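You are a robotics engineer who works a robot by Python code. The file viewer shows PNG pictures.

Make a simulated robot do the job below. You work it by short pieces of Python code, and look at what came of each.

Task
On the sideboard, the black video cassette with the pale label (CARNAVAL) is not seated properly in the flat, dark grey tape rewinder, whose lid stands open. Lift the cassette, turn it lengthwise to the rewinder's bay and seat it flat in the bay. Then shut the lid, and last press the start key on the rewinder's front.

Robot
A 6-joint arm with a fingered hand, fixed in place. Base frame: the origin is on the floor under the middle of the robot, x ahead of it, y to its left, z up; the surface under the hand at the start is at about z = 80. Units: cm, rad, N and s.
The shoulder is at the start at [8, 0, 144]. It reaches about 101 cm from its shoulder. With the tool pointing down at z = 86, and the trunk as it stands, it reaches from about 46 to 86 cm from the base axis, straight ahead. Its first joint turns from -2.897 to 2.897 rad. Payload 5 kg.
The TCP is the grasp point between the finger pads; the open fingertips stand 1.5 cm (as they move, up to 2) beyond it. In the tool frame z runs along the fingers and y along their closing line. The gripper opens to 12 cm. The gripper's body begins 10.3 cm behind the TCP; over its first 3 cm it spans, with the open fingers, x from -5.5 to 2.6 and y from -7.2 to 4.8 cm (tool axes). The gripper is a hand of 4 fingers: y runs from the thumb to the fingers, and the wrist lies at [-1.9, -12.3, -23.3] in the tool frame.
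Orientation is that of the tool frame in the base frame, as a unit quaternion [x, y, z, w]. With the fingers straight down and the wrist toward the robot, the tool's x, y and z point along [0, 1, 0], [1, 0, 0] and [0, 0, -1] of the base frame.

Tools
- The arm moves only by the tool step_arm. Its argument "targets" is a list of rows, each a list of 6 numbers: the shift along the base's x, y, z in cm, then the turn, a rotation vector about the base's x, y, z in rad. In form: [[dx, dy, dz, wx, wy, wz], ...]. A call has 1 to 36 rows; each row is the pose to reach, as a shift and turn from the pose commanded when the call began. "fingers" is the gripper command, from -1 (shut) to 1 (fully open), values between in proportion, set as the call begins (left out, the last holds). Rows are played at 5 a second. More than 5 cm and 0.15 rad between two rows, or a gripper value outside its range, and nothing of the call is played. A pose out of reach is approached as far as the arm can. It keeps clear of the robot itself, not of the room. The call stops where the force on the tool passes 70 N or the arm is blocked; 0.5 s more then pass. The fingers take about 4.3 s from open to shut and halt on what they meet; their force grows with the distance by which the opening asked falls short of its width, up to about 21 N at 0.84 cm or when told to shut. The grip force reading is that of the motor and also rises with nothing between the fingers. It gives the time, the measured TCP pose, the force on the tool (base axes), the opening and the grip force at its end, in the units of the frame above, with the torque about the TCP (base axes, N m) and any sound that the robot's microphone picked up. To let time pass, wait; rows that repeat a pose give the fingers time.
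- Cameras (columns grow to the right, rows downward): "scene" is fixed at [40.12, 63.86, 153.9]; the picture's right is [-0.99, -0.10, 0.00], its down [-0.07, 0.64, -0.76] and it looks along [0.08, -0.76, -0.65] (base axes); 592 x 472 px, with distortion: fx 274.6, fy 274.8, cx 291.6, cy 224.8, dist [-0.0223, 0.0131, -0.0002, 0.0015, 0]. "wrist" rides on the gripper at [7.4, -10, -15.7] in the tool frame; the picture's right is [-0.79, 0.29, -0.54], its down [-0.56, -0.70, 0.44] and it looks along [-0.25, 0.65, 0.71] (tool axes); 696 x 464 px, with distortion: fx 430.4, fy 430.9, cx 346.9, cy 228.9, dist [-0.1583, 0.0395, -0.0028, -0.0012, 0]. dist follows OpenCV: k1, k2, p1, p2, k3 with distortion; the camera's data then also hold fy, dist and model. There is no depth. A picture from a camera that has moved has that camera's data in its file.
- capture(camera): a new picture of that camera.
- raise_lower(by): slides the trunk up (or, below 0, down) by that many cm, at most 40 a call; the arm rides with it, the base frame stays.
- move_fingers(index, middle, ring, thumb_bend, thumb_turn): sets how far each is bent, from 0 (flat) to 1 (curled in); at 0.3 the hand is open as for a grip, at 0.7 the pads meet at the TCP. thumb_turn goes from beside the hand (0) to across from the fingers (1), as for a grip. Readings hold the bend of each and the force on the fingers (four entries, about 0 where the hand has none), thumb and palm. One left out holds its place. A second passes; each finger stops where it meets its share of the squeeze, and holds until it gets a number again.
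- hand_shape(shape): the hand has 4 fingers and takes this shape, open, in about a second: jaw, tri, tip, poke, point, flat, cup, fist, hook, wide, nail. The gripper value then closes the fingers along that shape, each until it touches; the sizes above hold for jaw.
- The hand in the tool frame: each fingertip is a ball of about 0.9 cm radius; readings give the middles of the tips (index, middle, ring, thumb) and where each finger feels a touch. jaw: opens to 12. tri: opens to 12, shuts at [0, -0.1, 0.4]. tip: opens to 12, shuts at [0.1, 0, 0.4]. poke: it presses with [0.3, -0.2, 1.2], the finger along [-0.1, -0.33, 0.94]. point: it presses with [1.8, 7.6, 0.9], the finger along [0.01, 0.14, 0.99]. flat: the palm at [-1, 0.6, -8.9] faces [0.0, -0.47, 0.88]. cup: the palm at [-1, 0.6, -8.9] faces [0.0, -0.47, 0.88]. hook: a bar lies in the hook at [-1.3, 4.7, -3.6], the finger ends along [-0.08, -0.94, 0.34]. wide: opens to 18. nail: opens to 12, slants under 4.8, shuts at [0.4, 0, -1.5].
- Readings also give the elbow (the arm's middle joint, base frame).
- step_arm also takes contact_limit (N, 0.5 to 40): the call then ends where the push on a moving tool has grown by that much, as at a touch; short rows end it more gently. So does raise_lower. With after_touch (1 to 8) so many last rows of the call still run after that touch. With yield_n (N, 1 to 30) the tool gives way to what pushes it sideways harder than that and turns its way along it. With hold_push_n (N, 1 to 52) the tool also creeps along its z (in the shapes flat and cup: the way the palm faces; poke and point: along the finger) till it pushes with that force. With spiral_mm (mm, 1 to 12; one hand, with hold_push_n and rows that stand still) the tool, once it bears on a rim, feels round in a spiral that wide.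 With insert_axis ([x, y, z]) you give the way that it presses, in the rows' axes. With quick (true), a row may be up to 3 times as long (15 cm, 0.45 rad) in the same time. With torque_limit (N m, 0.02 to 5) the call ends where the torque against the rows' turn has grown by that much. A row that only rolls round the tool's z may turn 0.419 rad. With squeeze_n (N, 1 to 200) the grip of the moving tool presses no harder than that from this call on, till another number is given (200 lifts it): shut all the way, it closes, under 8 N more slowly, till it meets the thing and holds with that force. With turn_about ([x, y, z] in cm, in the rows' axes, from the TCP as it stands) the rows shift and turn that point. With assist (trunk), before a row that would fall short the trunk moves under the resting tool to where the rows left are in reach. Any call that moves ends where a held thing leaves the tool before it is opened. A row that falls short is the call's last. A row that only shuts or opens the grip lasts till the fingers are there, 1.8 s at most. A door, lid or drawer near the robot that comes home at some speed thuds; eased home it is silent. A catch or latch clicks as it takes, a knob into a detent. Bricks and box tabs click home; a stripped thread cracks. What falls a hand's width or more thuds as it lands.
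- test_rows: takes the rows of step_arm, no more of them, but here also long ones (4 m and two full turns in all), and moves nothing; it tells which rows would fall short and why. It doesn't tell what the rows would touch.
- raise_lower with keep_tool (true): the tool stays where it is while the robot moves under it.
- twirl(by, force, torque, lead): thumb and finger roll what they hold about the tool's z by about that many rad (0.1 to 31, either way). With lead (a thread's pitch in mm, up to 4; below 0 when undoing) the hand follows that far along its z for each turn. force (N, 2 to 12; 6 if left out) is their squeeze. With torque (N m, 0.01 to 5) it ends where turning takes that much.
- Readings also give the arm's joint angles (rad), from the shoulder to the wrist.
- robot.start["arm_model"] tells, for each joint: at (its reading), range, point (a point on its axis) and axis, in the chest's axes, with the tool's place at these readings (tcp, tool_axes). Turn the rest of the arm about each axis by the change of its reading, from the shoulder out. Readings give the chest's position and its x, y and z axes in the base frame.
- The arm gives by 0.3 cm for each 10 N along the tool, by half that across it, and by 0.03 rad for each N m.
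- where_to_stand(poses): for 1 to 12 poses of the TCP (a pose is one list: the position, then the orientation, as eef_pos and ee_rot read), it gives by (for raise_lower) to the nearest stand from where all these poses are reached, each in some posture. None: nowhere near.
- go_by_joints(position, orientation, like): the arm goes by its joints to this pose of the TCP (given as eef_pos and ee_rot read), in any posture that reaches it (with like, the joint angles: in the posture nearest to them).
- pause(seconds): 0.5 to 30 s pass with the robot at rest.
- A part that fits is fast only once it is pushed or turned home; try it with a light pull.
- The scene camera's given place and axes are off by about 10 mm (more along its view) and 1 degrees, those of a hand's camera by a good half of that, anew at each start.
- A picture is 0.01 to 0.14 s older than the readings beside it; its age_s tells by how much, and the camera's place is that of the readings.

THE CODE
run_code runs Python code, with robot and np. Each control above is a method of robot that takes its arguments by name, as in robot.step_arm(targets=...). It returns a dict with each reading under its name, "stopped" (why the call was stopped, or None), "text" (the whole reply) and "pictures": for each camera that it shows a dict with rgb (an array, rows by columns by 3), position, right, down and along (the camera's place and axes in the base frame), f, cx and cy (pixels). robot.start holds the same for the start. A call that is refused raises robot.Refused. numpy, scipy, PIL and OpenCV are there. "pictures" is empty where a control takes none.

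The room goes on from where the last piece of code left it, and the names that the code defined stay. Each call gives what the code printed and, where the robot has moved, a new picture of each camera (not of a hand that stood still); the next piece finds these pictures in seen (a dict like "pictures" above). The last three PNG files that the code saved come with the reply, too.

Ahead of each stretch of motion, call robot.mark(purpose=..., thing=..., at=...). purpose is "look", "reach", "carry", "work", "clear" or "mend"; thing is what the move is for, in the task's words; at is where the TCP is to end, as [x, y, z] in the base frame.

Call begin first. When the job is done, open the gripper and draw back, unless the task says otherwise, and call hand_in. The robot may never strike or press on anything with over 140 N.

Request:
begin()

```text
The code runs in /workdir/runs/start0.
time_s: 0.0
eef_pos: [71.03, -8.09, 113.41]
ee_rot: [0.707, 0.707, 0.0, 0.0]
force: [0.0, -0.1, 0.1]
ft_torque: [-0.01, -0.03, -0.04]
finger_gap: 11.99
gripper_force: 0.1
shape: jaw
bend: [0.3, 0.3, 0.3, 0.3, 0.97]
finger forces: [0.0, 0.0, 0.0, 0.1, 0.0, 0.0]
fingertips: [[0.77, 6.84, 0.42], [-1.44, 6.95, 0.57], [-3.57, 6.93, 0.1], [-0.01, -6.92, 0.22]]
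joint angles: [0.195, 0.62, 0.0, 1.82, 0.12, -1.803, -0.129]
elbow: [34.32, -5.27, 113.09]
trunk travel left (down, up): [-72.0, 12.0]
chest position: [0.09, 0.04, 143.99]
chest axes: [[1.0, -0.0004, -0.0001], [0.0004, 1.0, 0.0], [0.0001, 0.0, 1.0]]
at 0 s; pictures: scene, wrist
```

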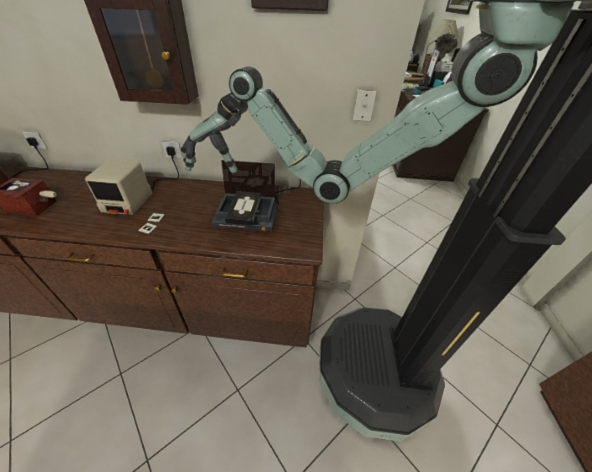

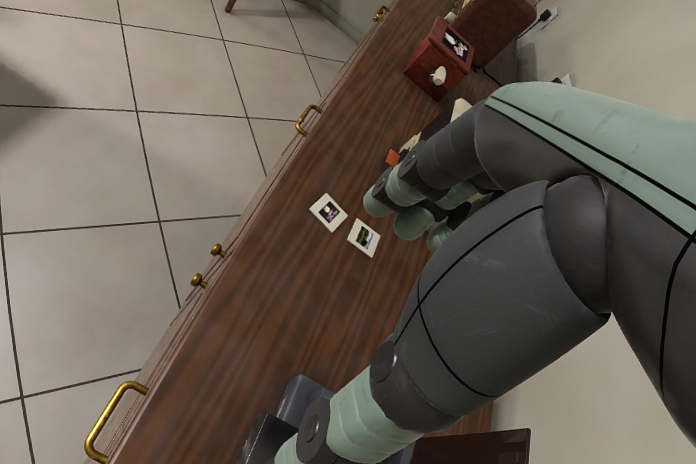

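```python
import numpy as np, cv2
from PIL import Image
print(robot.start.keys())
for k,v in robot.start.items():
    if k not in('pictures','text'): print(k,v)
for c,p in robot.start['pictures'].items():
    print(c,{k:v for k,v in p.items() if k!='rgb'})
S=robot.start['pictures']['scene']
im=Image.fromarray(S['rgb'])
im.crop((195,145,305,245)).resize((1100,1000),Image.BICUBIC).save('a.png')
Image.fromarray(robot.start['pictures']['wrist']['rgb']).resize((1392,928),Image.BICUBIC).save('b.png')
```

```text
dict_keys(['stopped', 'text', 'time_s', 'eef_pos', 'ee_rot', 'force', 'ft_torque', 'finger_gap', 'gripper_force', 'shape', 'bend', 'finger forces', 'fingertips', 'joint angles', 'elbow', 'trunk travel left (down, up)', 'chest position', 'chest axes', 'pictures', 'arm_model'])
stopped None
time_s 0.0
eef_pos [71.03, -8.09, 113.41]
ee_rot [0.707, 0.707, 0.0, 0.0]
force [0.0, -0.1, 0.1]
ft_torque [-0.01, -0.03, -0.04]
finger_gap 11.99
gripper_force 0.1
shape jaw
bend [0.3, 0.3, 0.3, 0.3, 0.97]
finger forces [0.0, 0.0, 0.0, 0.1, 0.0, 0.0]
fingertips [[0.77, 6.84, 0.42], [-1.44, 6.95, 0.57], [-3.57, 6.93, 0.1], [-0.01, -6.92, 0.22]]
joint angles [0.195, 0.62, 0.0, 1.82, 0.12, -1.803, -0.129]
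elbow [34.32, -5.27, 113.09]
trunk travel left (down, up) [-72.0, 12.0]
chest position [0.09, 0.04, 143.99]
chest axes [[1.0, -0.0004, -0.0001], [0.0004, 1.0, 0.0], [0.0001, 0.0, 1.0]]
arm_model {'at': [0.19583, 0.62029, 0.0, 1.82073, 0.12008, -1.80275, -0.12898], 'range': [[-2.86234, 2.86234], [-1.15192, 2.16421], [0.0, 0.0], [0.03491, 2.56563], [-2.86234, 2.86234], [-2.00713, 2.00713], [-3.00197, 3.00197]], 'point': [[7.98, 0.01, 10.51], [7.99, 0.01, 0.01], [14.95, -1.38, -9.93], [34.29, -5.21, -30.87], [44.07, -7.15, -25.05], [58.68, -10.05, -7.38], [62.9, -10.05, -12.97]], 'axis': [[0.0001, 0.0, -1.0], [-0.1945, -0.9809, 0.0], [0.0, 0.0, 0.0], [-0.1945, -0.9809, 0.0], [0.6323, -0.1254, 0.7645], [-0.1033, -0.9916, -0.0772], [0.6019, -0.0005, -0.7986]], 'slides': [False, False, False, False, False, False, False], 'tcp': [70.98, -8.12, -30.68], 'tool_axes': [[0.0006, 1.0, -0.0001], [1.0, -0.0006, 0.0001], [0.0001, -0.0001, -1.0]]}
scene {'position': array([ 40.12,  63.86, 153.9 ]), 'right': array([-0.9947, -0.1023,  0.    ]), 'down': array([-0.0661,  0.6422, -0.7637]), 'along': array([ 0.0781, -0.7596, -0.6456]), 'f': 274.6, 'cx': 291.6, 'cy': 224.8, 'fy': 274.8, 'dist': array([-0.0223,  0.0131, -0.0002,  0.0015,  0.    ]), 'model': 'radial', 'age_s': 0.039}
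wrist {'position': array([ 61.01,  -0.74, 129.03]), 'right': array([ 0.2872, -0.7897,  0.5422]), 'down': array([-0.7013, -0.5589, -0.4424]), 'along': array([ 0.6524, -0.2532, -0.7143]), 'f': 430.4, 'cx': 346.9, 'cy': 228.9, 'fy': 430.9, 'dist': array([-0.1583,  0.0395, -0.0028, -0.0012,  0.    ]), 'model': 'radial', 'age_s': 0.034}
at 0 s; pictures: a.png, b.png
```

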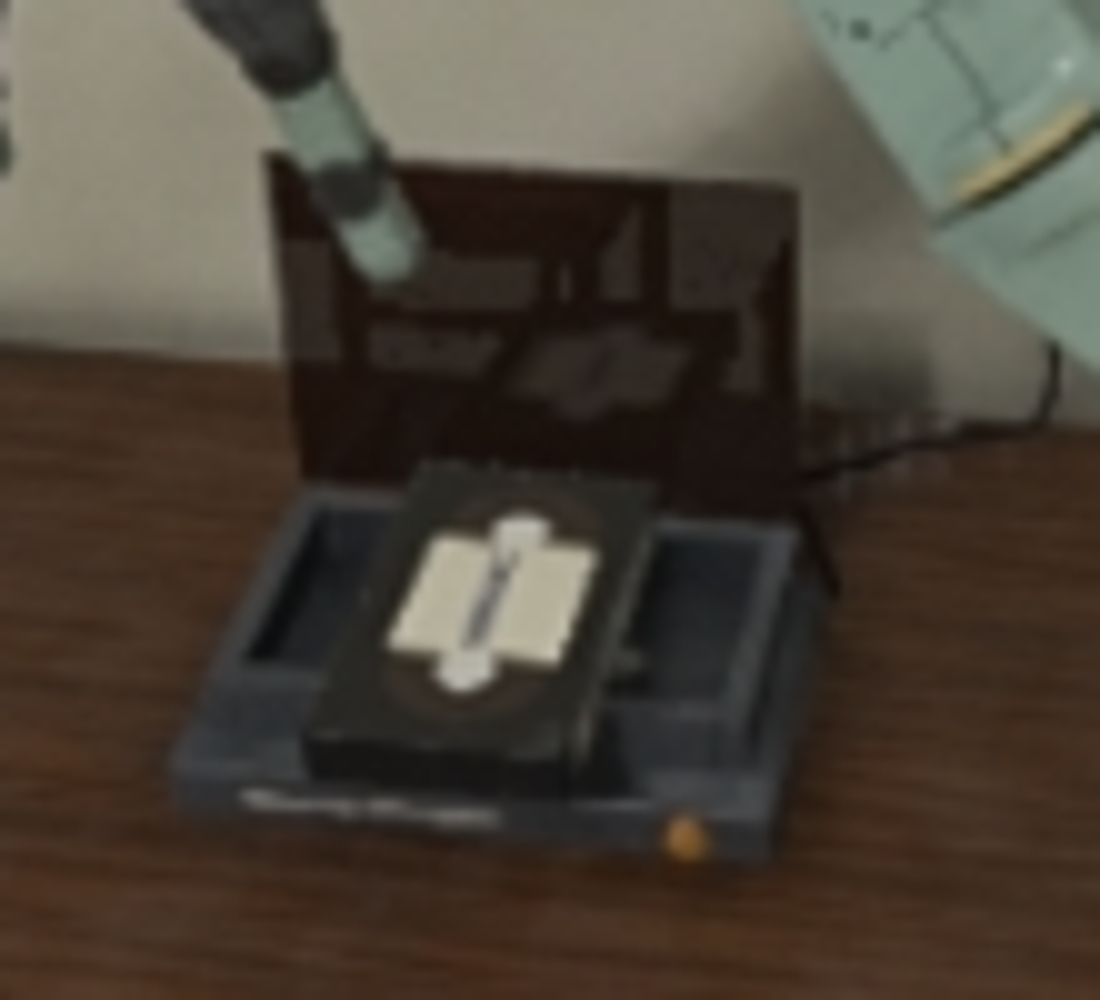

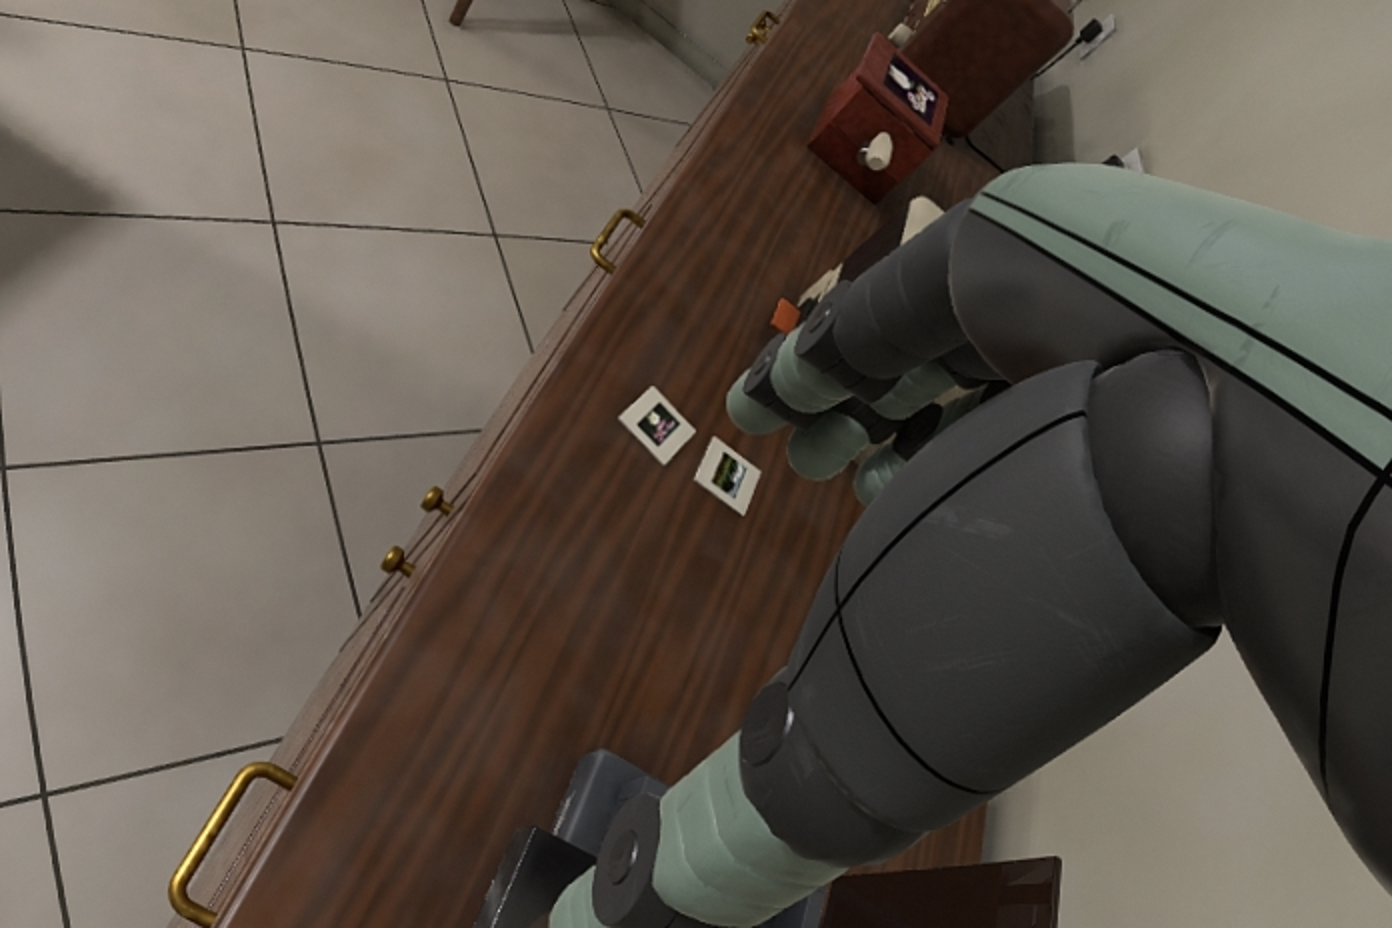

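```python
from scipy.spatial.transform import Rotation as Rot
def K(p): return np.array([[p['f'],0,p['cx']],[0,p['fy'],p['cy']],[0,0,1.]])
def Rc(p): return np.array([p['right'],p['down'],p['along']])
def ray(p,uv):
    n=cv2.undistortPointsIter(np.array([[uv]],float),K(p),np.array(p['dist']),None,None,(3,100,1e-9))[0,0]
    d=Rc(p).T@np.array([n[0],n[1],1]); return d/np.linalg.norm(d)
def onz(p,uv,z):
    d=ray(p,uv); o=np.array(p['position']); return o+d*(z-o[2])/d[2]
def proj(p,X):
    X=np.atleast_2d(np.array(X,float)); c=(X-p['position'])@Rc(p).T
    return cv2.projectPoints(c,np.zeros(3),np.zeros(3),K(p),np.array(p['dist']))[0][:,0]
def tri(obs):
    A=np.zeros((3,3));b=np.zeros(3)
    for p,uv in obs:
        d=ray(p,uv);M=np.eye(3)-np.outer(d,d);A+=M;b+=M@p['position']
    X=np.linalg.solve(A,b)
    return X,[np.round(proj(p,X)[0]-uv,1) for p,uv in obs]
def cap(c,n=8):
    ps=[robot.capture(camera=c)['pictures'][c] for i in range(n)]
    p=dict(ps[-1]); p['f32']=np.mean([q['rgb'].astype(np.float32) for q in ps],0); p['rgb']=p['f32'].round().astype(np.uint8); return p
def zoom(p,box,s,name,g=1.0,grid=None,pts=None,lines=None):
    a=p.get('f32',p['rgb'].astype(np.float32))
    x0,y0,x1,y1=box
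    c=cv2.resize(a[y0:y1,x0:x1],None,fx=s,fy=s,interpolation=cv2.INTER_CUBIC)
    c=np.ascontiguousarray((255*(np.clip(c,0,255)/255)**g).astype(np.uint8))
    T=lambda u,v:(int(round((u-x0+.5)*s-.5)),int(round((v-y0+.5)*s-.5)))
    if grid:
        for u in range((x0//grid+1)*grid,x1,grid):
            cv2.line(c,(T(u,0)[0],0),(T(u,0)[0],12),(255,255,0),1);cv2.putText(c,str(u),(T(u,0)[0]-14,26),0,.45,(255,255,0),1)
        for v in range((y0//grid+1)*grid,y1,grid):
            cv2.line(c,(0,T(0,v)[1]),(12,T(0,v)[1]),(255,255,0),1);cv2.putText(c,str(v),(14,T(0,v)[1]+4),0,.45,(255,255,0),1)
        for u in range((x0//grid+1)*grid,x1,grid):
            for v in range((y0//grid+1)*grid,y1,grid): cv2.circle(c,T(u,v),1,(255,255,0),-1)
    if pts is not None:
        for u,v in pts: cv2.circle(c,T(u,v),3,(255,0,0),-1)
    if lines is not None:
        for L,col in lines:
            L=np.array(L,float)
            for i in range(len(L)-1):
                q=proj(p,np.linspace(L[i],L[i+1],10))
                for j in range(9): cv2.line(c,T(*q[j]),T(*q[j+1]),col,1,cv2.LINE_AA)
    Image.fromarray(c).save(name)
S0=cap('scene',16); W0=cap('wrist',8)
zoom(S0,(200,152,290,240),12,'a.png',0.6,10)
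zoom(W0,(200,340,560,464),4,'b.png',0.6,20)
np.set_printoptions(precision=2,suppress=True)
# slides
zoom(S0,(130,200,180,240),16,'c.png',0.8,10)
for n,uv in dict(fl=(212,225.5),fr=(271.5,230.5),edge=(322,262),edge2=(100,243),back=(300,187.5)).items(): print(n,onz(S0,uv,80))
```

```text
fl [ 82.02 -19.24  80.  ]
fr [ 56.83 -18.68  80.  ]
edge [36.08 -3.62 80.  ]
edge2 [122.37  -4.48  80.  ]
back [ 47.85 -52.04  80.  ]
at 0 s; pictures: a.png, b.png, c.png
```

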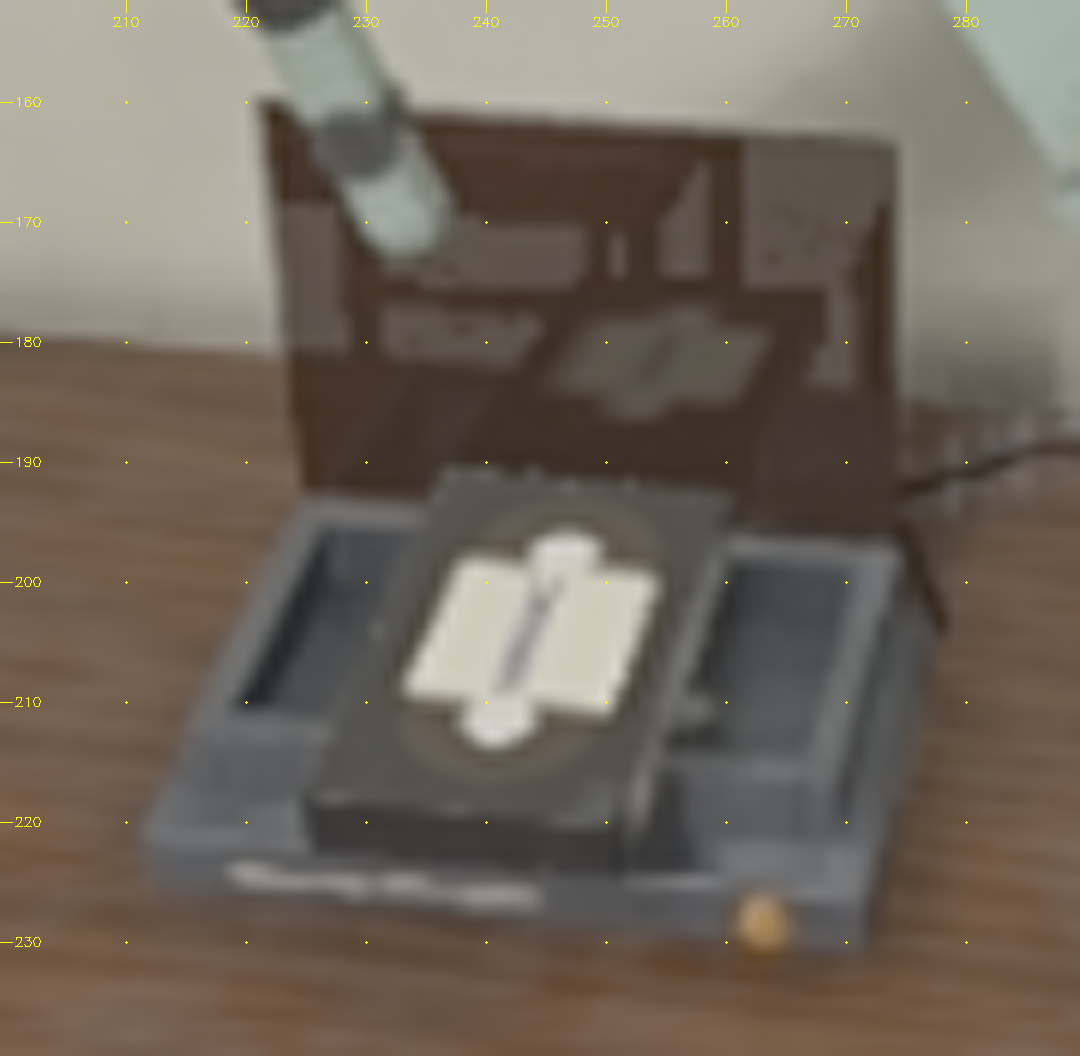

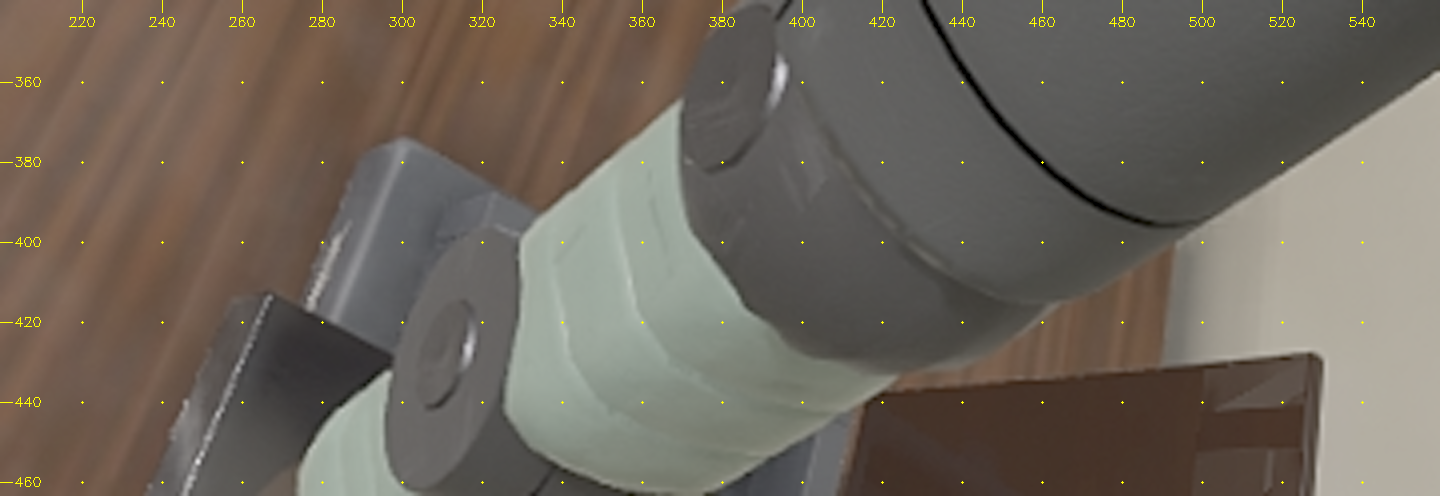

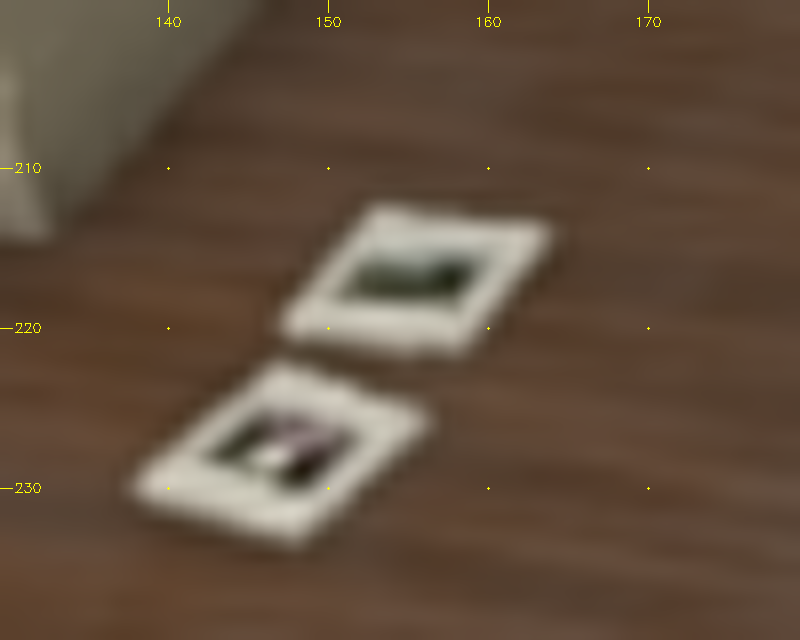

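```python
print('slide1',tri([(S0,(147,227.7)),(W0,(328.3,212.5))]))
print('slide2',tri([(S0,(155.3,217)),(W0,(363.7,237.7))]))
print('lid corner',tri([(S0,(221,160)),(W0,(528,428))]))
print('cass corner',tri([(S0,(224.8,217.8)),(W0,(267,413))]))
print('base corner',tri([(S0,(211.5,220.8)),(W0,(300,374))]))
print('thumb',proj(S0,[71.03-6.92,-8.1,113.41-.22]), 'index',proj(S0,[71.03+6.84,-8.09+.77,113.41-.42]))
for z in (87,88,89,90):
    c=np.array([onz(S0,uv,z) for uv in [(224.8,217.8),(252.7,220.3),(260.5,192.5),(236.3,190.5)]]);print(z,c.round(1).tolist(),np.linalg.norm(c-np.roll(c,1,0),axis=1))
for z in (85,86,87):
    c=np.array([onz(S0,uv,z) for uv in [(218.5,211),(266.5,214.7),(271.5,198.5),(226,195.2)]]);print(z,c.round(1).tolist(),np.linalg.norm(c-np.roll(c,1,0),axis=1))
zoom(S0,(160,50,360,240),5,'a.png',0.7,10,pts=proj(S0,[[71.03-6.92,-8.1,113.41-.22],[71.03+6.84,-8.09+.77,113.41-.42],[58.77,-10.0,136.6],[34.32,-5.27,113.09]]))
```

```text
slide1 (array([107.24, -14.28,  80.22]), [array([1.8, 1.1]), array([ 2.9, -4.1])])
slide2 (array([107.4 , -21.59,  80.02]), [array([1.7, 1.1]), array([ 2.8, -3.9])])
lid corner (array([ 79.8 , -37.9 , 100.29]), [array([1.5, 0.4]), array([ 1.3, -5.9])])
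cass corner (array([ 73.06, -14.54,  88.57]), [array([1.8, 0.1]), array([ 1.5, -7. ])])
base corner (array([ 80.52, -18.36,  83.23]), [array([1.9, 0.3]), array([ 1.9, -6.2])])
thumb [[237.04 169.48]] index [[192.49 169.16]]
87 [[74.6, -16.4, 87.0], [63.4, -16.0, 87.0], [64.0, -35.3, 87.0], [75.0, -35.8, 87.0]] [19.39 11.17 19.3  11.01]
88 [[74.0, -15.2, 88.0], [63.0, -14.8, 88.0], [63.7, -33.8, 88.0], [74.5, -34.3, 88.0]] [19.1  11.01 19.01 10.85]
89 [[73.5, -14.0, 89.0], [62.7, -13.6, 89.0], [63.3, -32.3, 89.0], [74.0, -32.8, 89.0]] [18.81 10.84 18.72 10.68]
90 [[73.0, -12.8, 90.0], [62.4, -12.4, 90.0], [63.0, -30.8, 90.0], [73.5, -31.3, 90.0]] [18.52 10.67 18.43 10.52]
85 [[79.5, -22.9, 85.0], [59.3, -22.5, 85.0], [59.1, -34.1, 85.0], [79.7, -34.6, 85.0]] [11.65 20.24 11.58 20.65]
86 [[78.9, -21.6, 86.0], [59.0, -21.2, 86.0], [58.8, -32.6, 86.0], [79.1, -33.1, 86.0]] [11.48 19.95 11.41 20.35]
87 [[78.3, -20.4, 87.0], [58.7, -20.0, 87.0], [58.5, -31.2, 87.0], [78.5, -31.7, 87.0]] [11.31 19.65 11.24 20.05]
at 0 s; pictures: a.png
```

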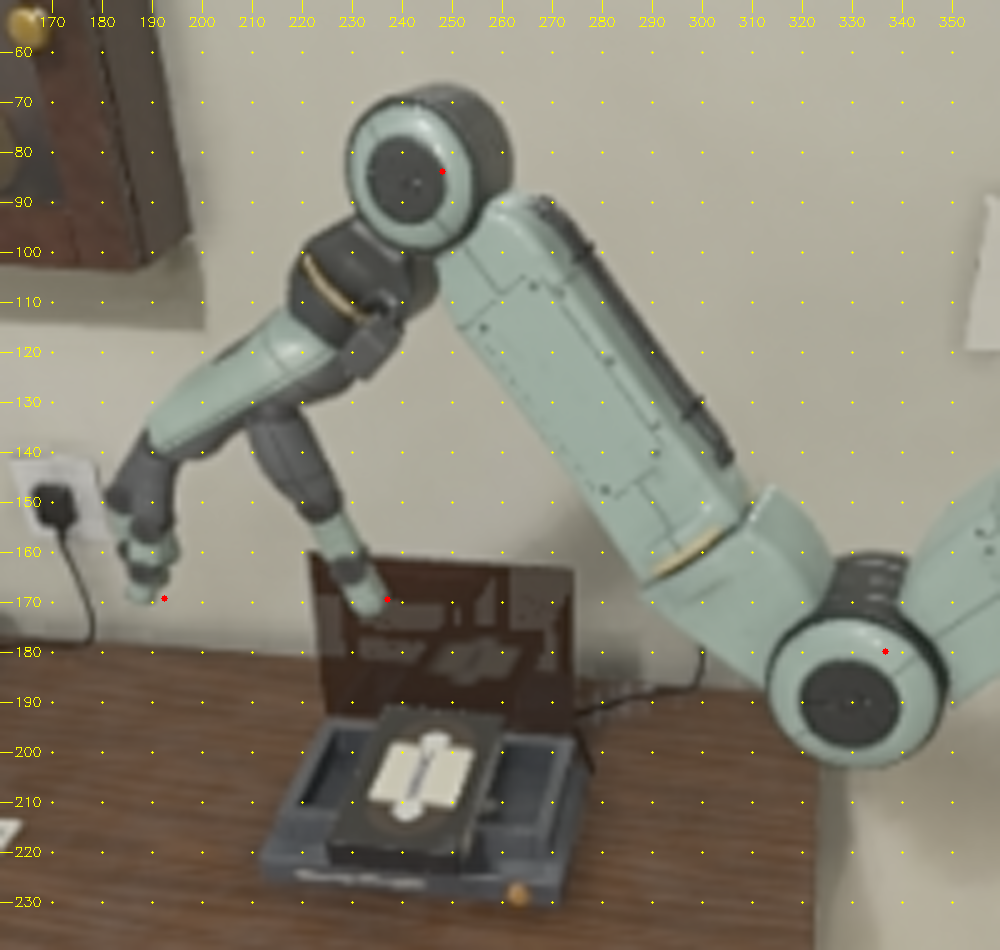

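```python
R0=Rot.from_matrix(np.array([[0,1,0],[1,0,0],[0,0,-1.]]).T)
cmd={'p':np.array(robot.start['eef_pos'],float),'R':R0}
def show(r):
    for k in ('stopped','time_s','eef_pos','ee_rot','force','ft_torque','finger_gap','gripper_force','bend','finger forces','fingertips','joint angles','elbow'): print(k,r.get(k))
    ex=[k for k in r if k not in robot.start]
    for k in ex: print(k,r[k])
def rows_for(wps,v=3.0,w=0.12,ease=True,nmin=2,smooth=True):
    P=[cmd['p']]+[np.array(p,float) for p,_ in wps]; Rs=[cmd['R']]
    for _,R in wps: Rs.append(R if R is not None else Rs[-1])
    L=[max(np.linalg.norm(P[i+1]-P[i])/v,(Rs[i+1]*Rs[i].inv()).magnitude()/w,1e-6) for i in range(len(wps))]
    s=np.r_[0,np.cumsum(L)]; n=max(nmin,int(np.ceil(s[-1]+(1.5 if ease else 0))))
    sp=np.ones(n)
    if ease and n>=4: sp[0]=sp[-1]=.4; sp[1]=sp[-2]=.85
    t=np.cumsum(sp)/sp.sum()*s[-1]
    out=[]
    for x in t:
        i=min(np.searchsorted(s,x,'right')-1,len(L)-1); f=(x-s[i])/L[i]
        p=P[i]+(P[i+1]-P[i])*f; R=Rot.from_rotvec((Rs[i+1]*Rs[i].inv()).as_rotvec()*f)*Rs[i]
        out.append(np.r_[p-cmd['p'],(R*cmd['R'].inv()).as_rotvec()])
    out=np.array(out)
    if smooth and len(wps)>1 and n>3:
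        o=np.vstack([np.zeros(6),out]); out[:-1]=.25*o[:-2]+.5*o[1:-1]+.25*o[2:]
    return out.tolist(),P[-1],Rs[-1]
def go(wps,v=3.0,w=0.12,ease=True,nmin=2,hold=0,smooth=True,**kw):
    rows,p,R=rows_for(wps,v,w,ease,nmin,smooth)
    rows+= [rows[-1]]*hold
    r=robot.step_arm(targets=rows,**kw)
    if r['stopped'] or np.linalg.norm(np.array(r['eef_pos'])-p)>0.8:
        print('!!',r['text'][:600]); cmd['p']=np.array(r['eef_pos'],float); cmd['R']=Rot.from_quat(r['ee_rot'])
    else: cmd['p']=p; cmd['R']=R
    return r
views=[]
def view(r,n=6):
    W=cap('wrist',n); W['tp']=np.array(r['eef_pos']); W['tq']=np.array(r['ee_rot']); W['tips']=np.array(r['fingertips']); W['S']=cap('scene',n); views.append(W); return W
W0['tp']=np.array(robot.start['eef_pos']);W0['tq']=np.array(robot.start['ee_rot']);W0['tips']=np.array(robot.start['fingertips']);W0['S']=S0;views.append(W0)
robot.mark(purpose='reach',thing='black video cassette (CARNAVAL)',at=[67.3,-22.7,88.5])
r=go([([67.3,-21,102],None)],v=3.2)
show(r); W1=view(r)
zoom(W1,(0,0,696,464),2,'a.png',0.7,40)
```

```text
stopped None
time_s 2.1
eef_pos [67.2, -20.99, 101.85]
ee_rot [0.707, 0.707, 0.0, 0.0]
force [0.3, 0.3, 0.6]
ft_torque [-0.01, 0.02, -0.02]
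finger_gap 11.93
gripper_force 0.1
bend [0.3, 0.3, 0.3, 0.3, 0.97]
finger forces [0.1, 0.0, 0.0, 0.1, 0.1, 0.0]
fingertips [[0.77, 6.84, 0.42], [-1.44, 6.95, 0.57], [-3.57, 6.93, 0.1], [-0.04, -7.01, 0.17]]
joint angles [0.456, 0.468, 0.0, 1.695, 0.269, -1.567, -0.374]
elbow [27.79, -9.59, 109.17]
joints allow a turn about the tool's z of [1.92, -1.92]
at 2 s; pictures: scene, wrist, a.png
```

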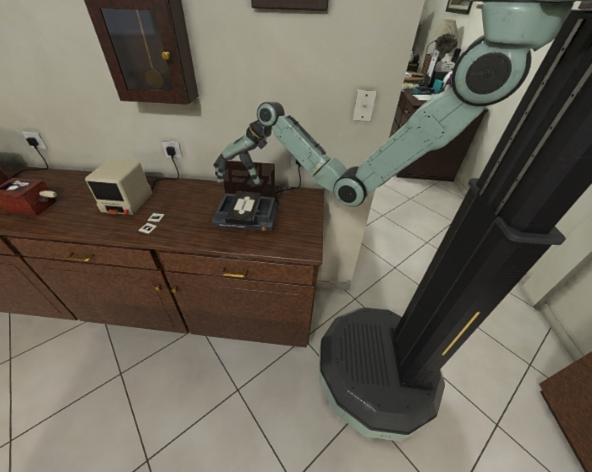

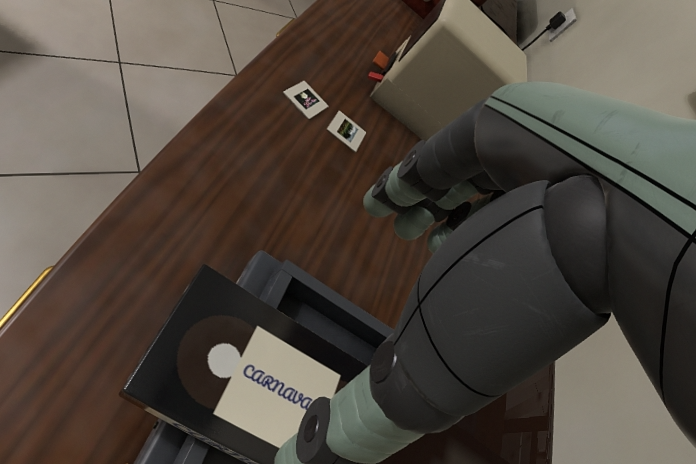

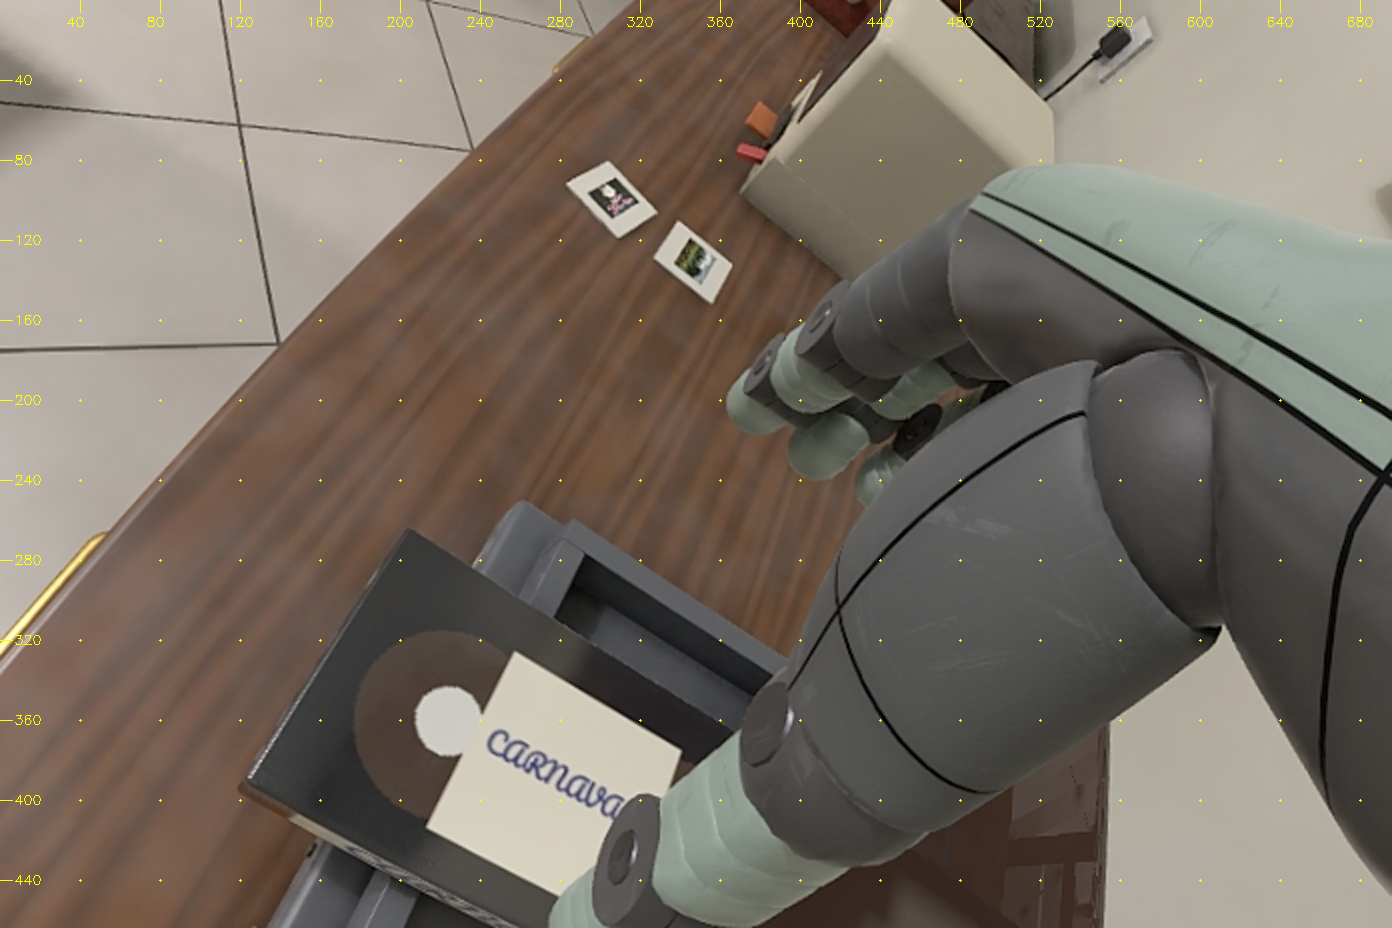

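```python
zoom(W1,(190,235,400,385),6,'a.png',0.55,10)
zoom(W1,(105,360,285,464),7,'b.png',0.55,10)
zoom(W1['S'],(200,152,290,240),12,'c.png',0.6,10)
print(W1['position'],W1['tq'])
```

```text
[ 57.08 -13.65 117.52] [0.71 0.71 0.   0.  ]
at 2 s; pictures: a.png, b.png, c.png
```

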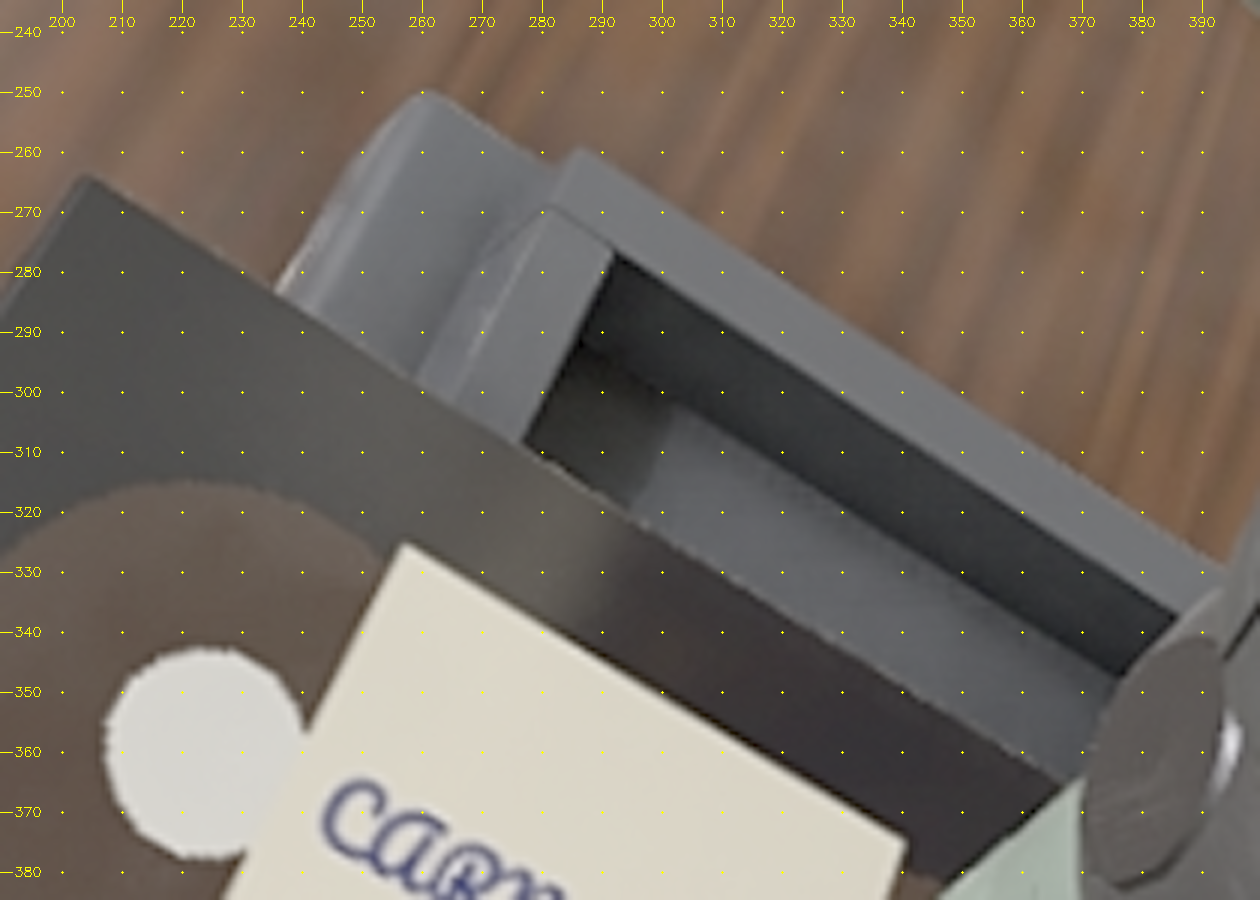

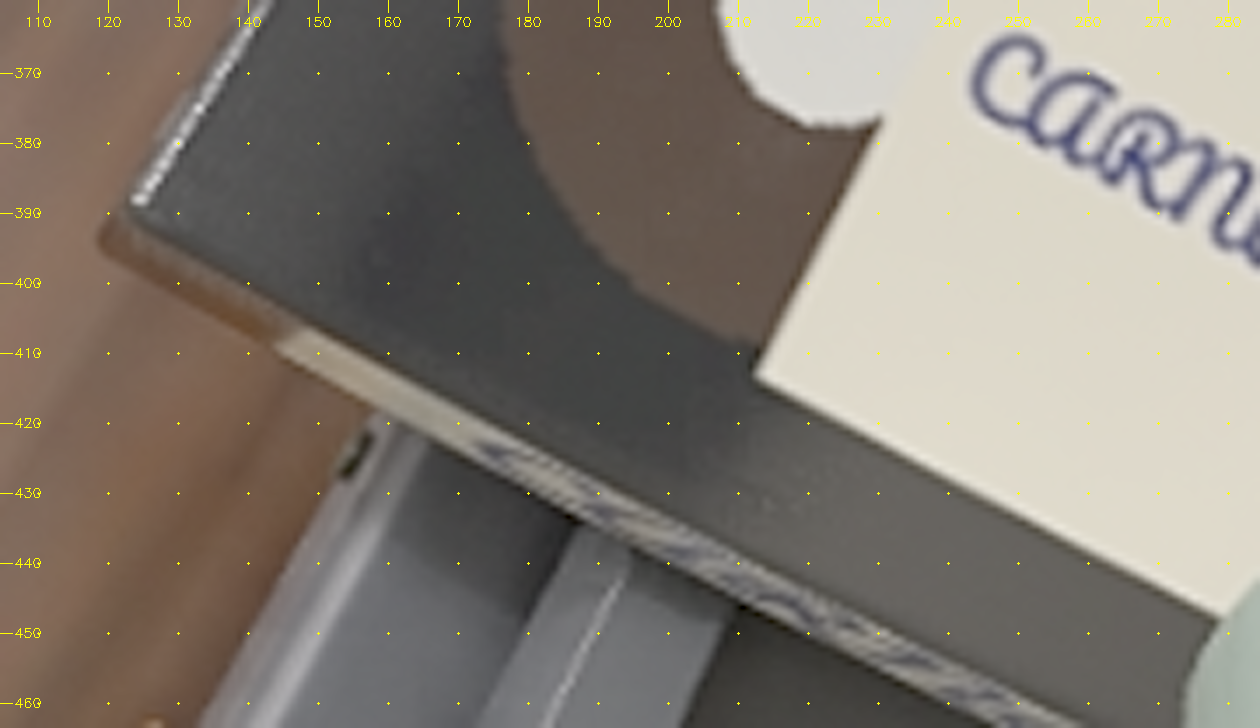

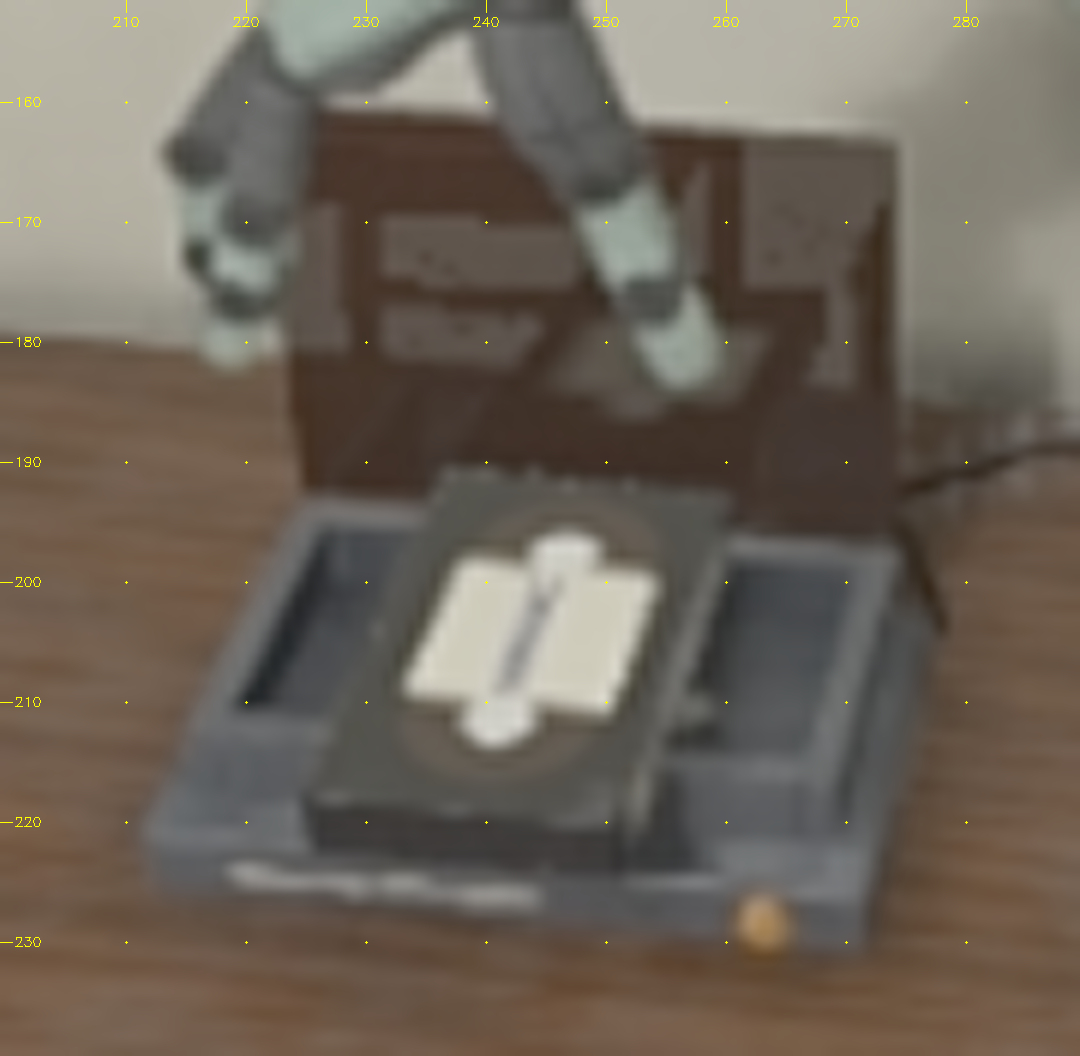

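```python
def tipsW(W): return W['tp']+Rot.from_quat(W['tq']).apply(W['tips'])
zoom(W1,(350,160,460,260),9,'a.png',0.7,10,pts=proj(W1,tipsW(W1)))
print(proj(W1,tipsW(W1)), proj(S0,tipsW(W1)))
def ortho(p,z,xr,yr,s=10):
    xs=np.arange(xr[0],xr[1],1/s); ys=np.arange(yr[1],yr[0],-1/s)
    X,Y=np.meshgrid(xs,ys); P=np.c_[X.ravel(),Y.ravel(),np.full(X.size,z)]
    c=(P-p['position'])@Rc(p).T; n=c[:,:2]/c[:,2:]; r2=(n**2).sum(1); k1,k2,p1,p2,_=p['dist']
    x,y=n.T; f=1+k1*r2+k2*r2**2
    u=(x*f+2*p1*x*y+p2*(r2+2*x*x))*p['f']+p['cx']; v=(y*f+p1*(r2+2*y*y)+2*p2*x*y)*p['fy']+p['cy']
    u[(c[:,2]<1)|(r2>2.2)]=-10
    return cv2.remap(p.get('f32',p['rgb'].astype(np.float32)),u.reshape(X.shape).astype(np.float32),v.reshape(X.shape).astype(np.float32),cv2.INTER_CUBIC)
def gam(a,g=.6): return np.ascontiguousarray((255*(np.clip(a,0,255)/255)**g).astype(np.uint8))
o0=ortho(W0,80,(70,135),(-40,2),10);o1=ortho(W1,80,(70,135),(-40,2),10)
Image.fromarray(gam(np.vstack([o0,o1]))).save('b.png')
zoom(W0,(300,185,390,265),6,'t0.png',0.8,10);zoom(W1,(278,75,368,155),6,'t1.png',0.8,10)
Image.fromarray(np.hstack([np.array(Image.open('t0.png')),np.array(Image.open('t1.png'))])).save('c.png')
Image.open('a.png').save('a.png');Image.open('b.png').save('b.png')
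```

```text
[[371.09 210.29]
 [399.52 231.95]
 [431.71 248.82]
 [297.41 469.28]] [[223.05 180.65]
 [224.56 177.91]
 [226.04 173.93]
 [260.6  180.88]]
at 2 s; pictures: c.png, a.png, b.png
```

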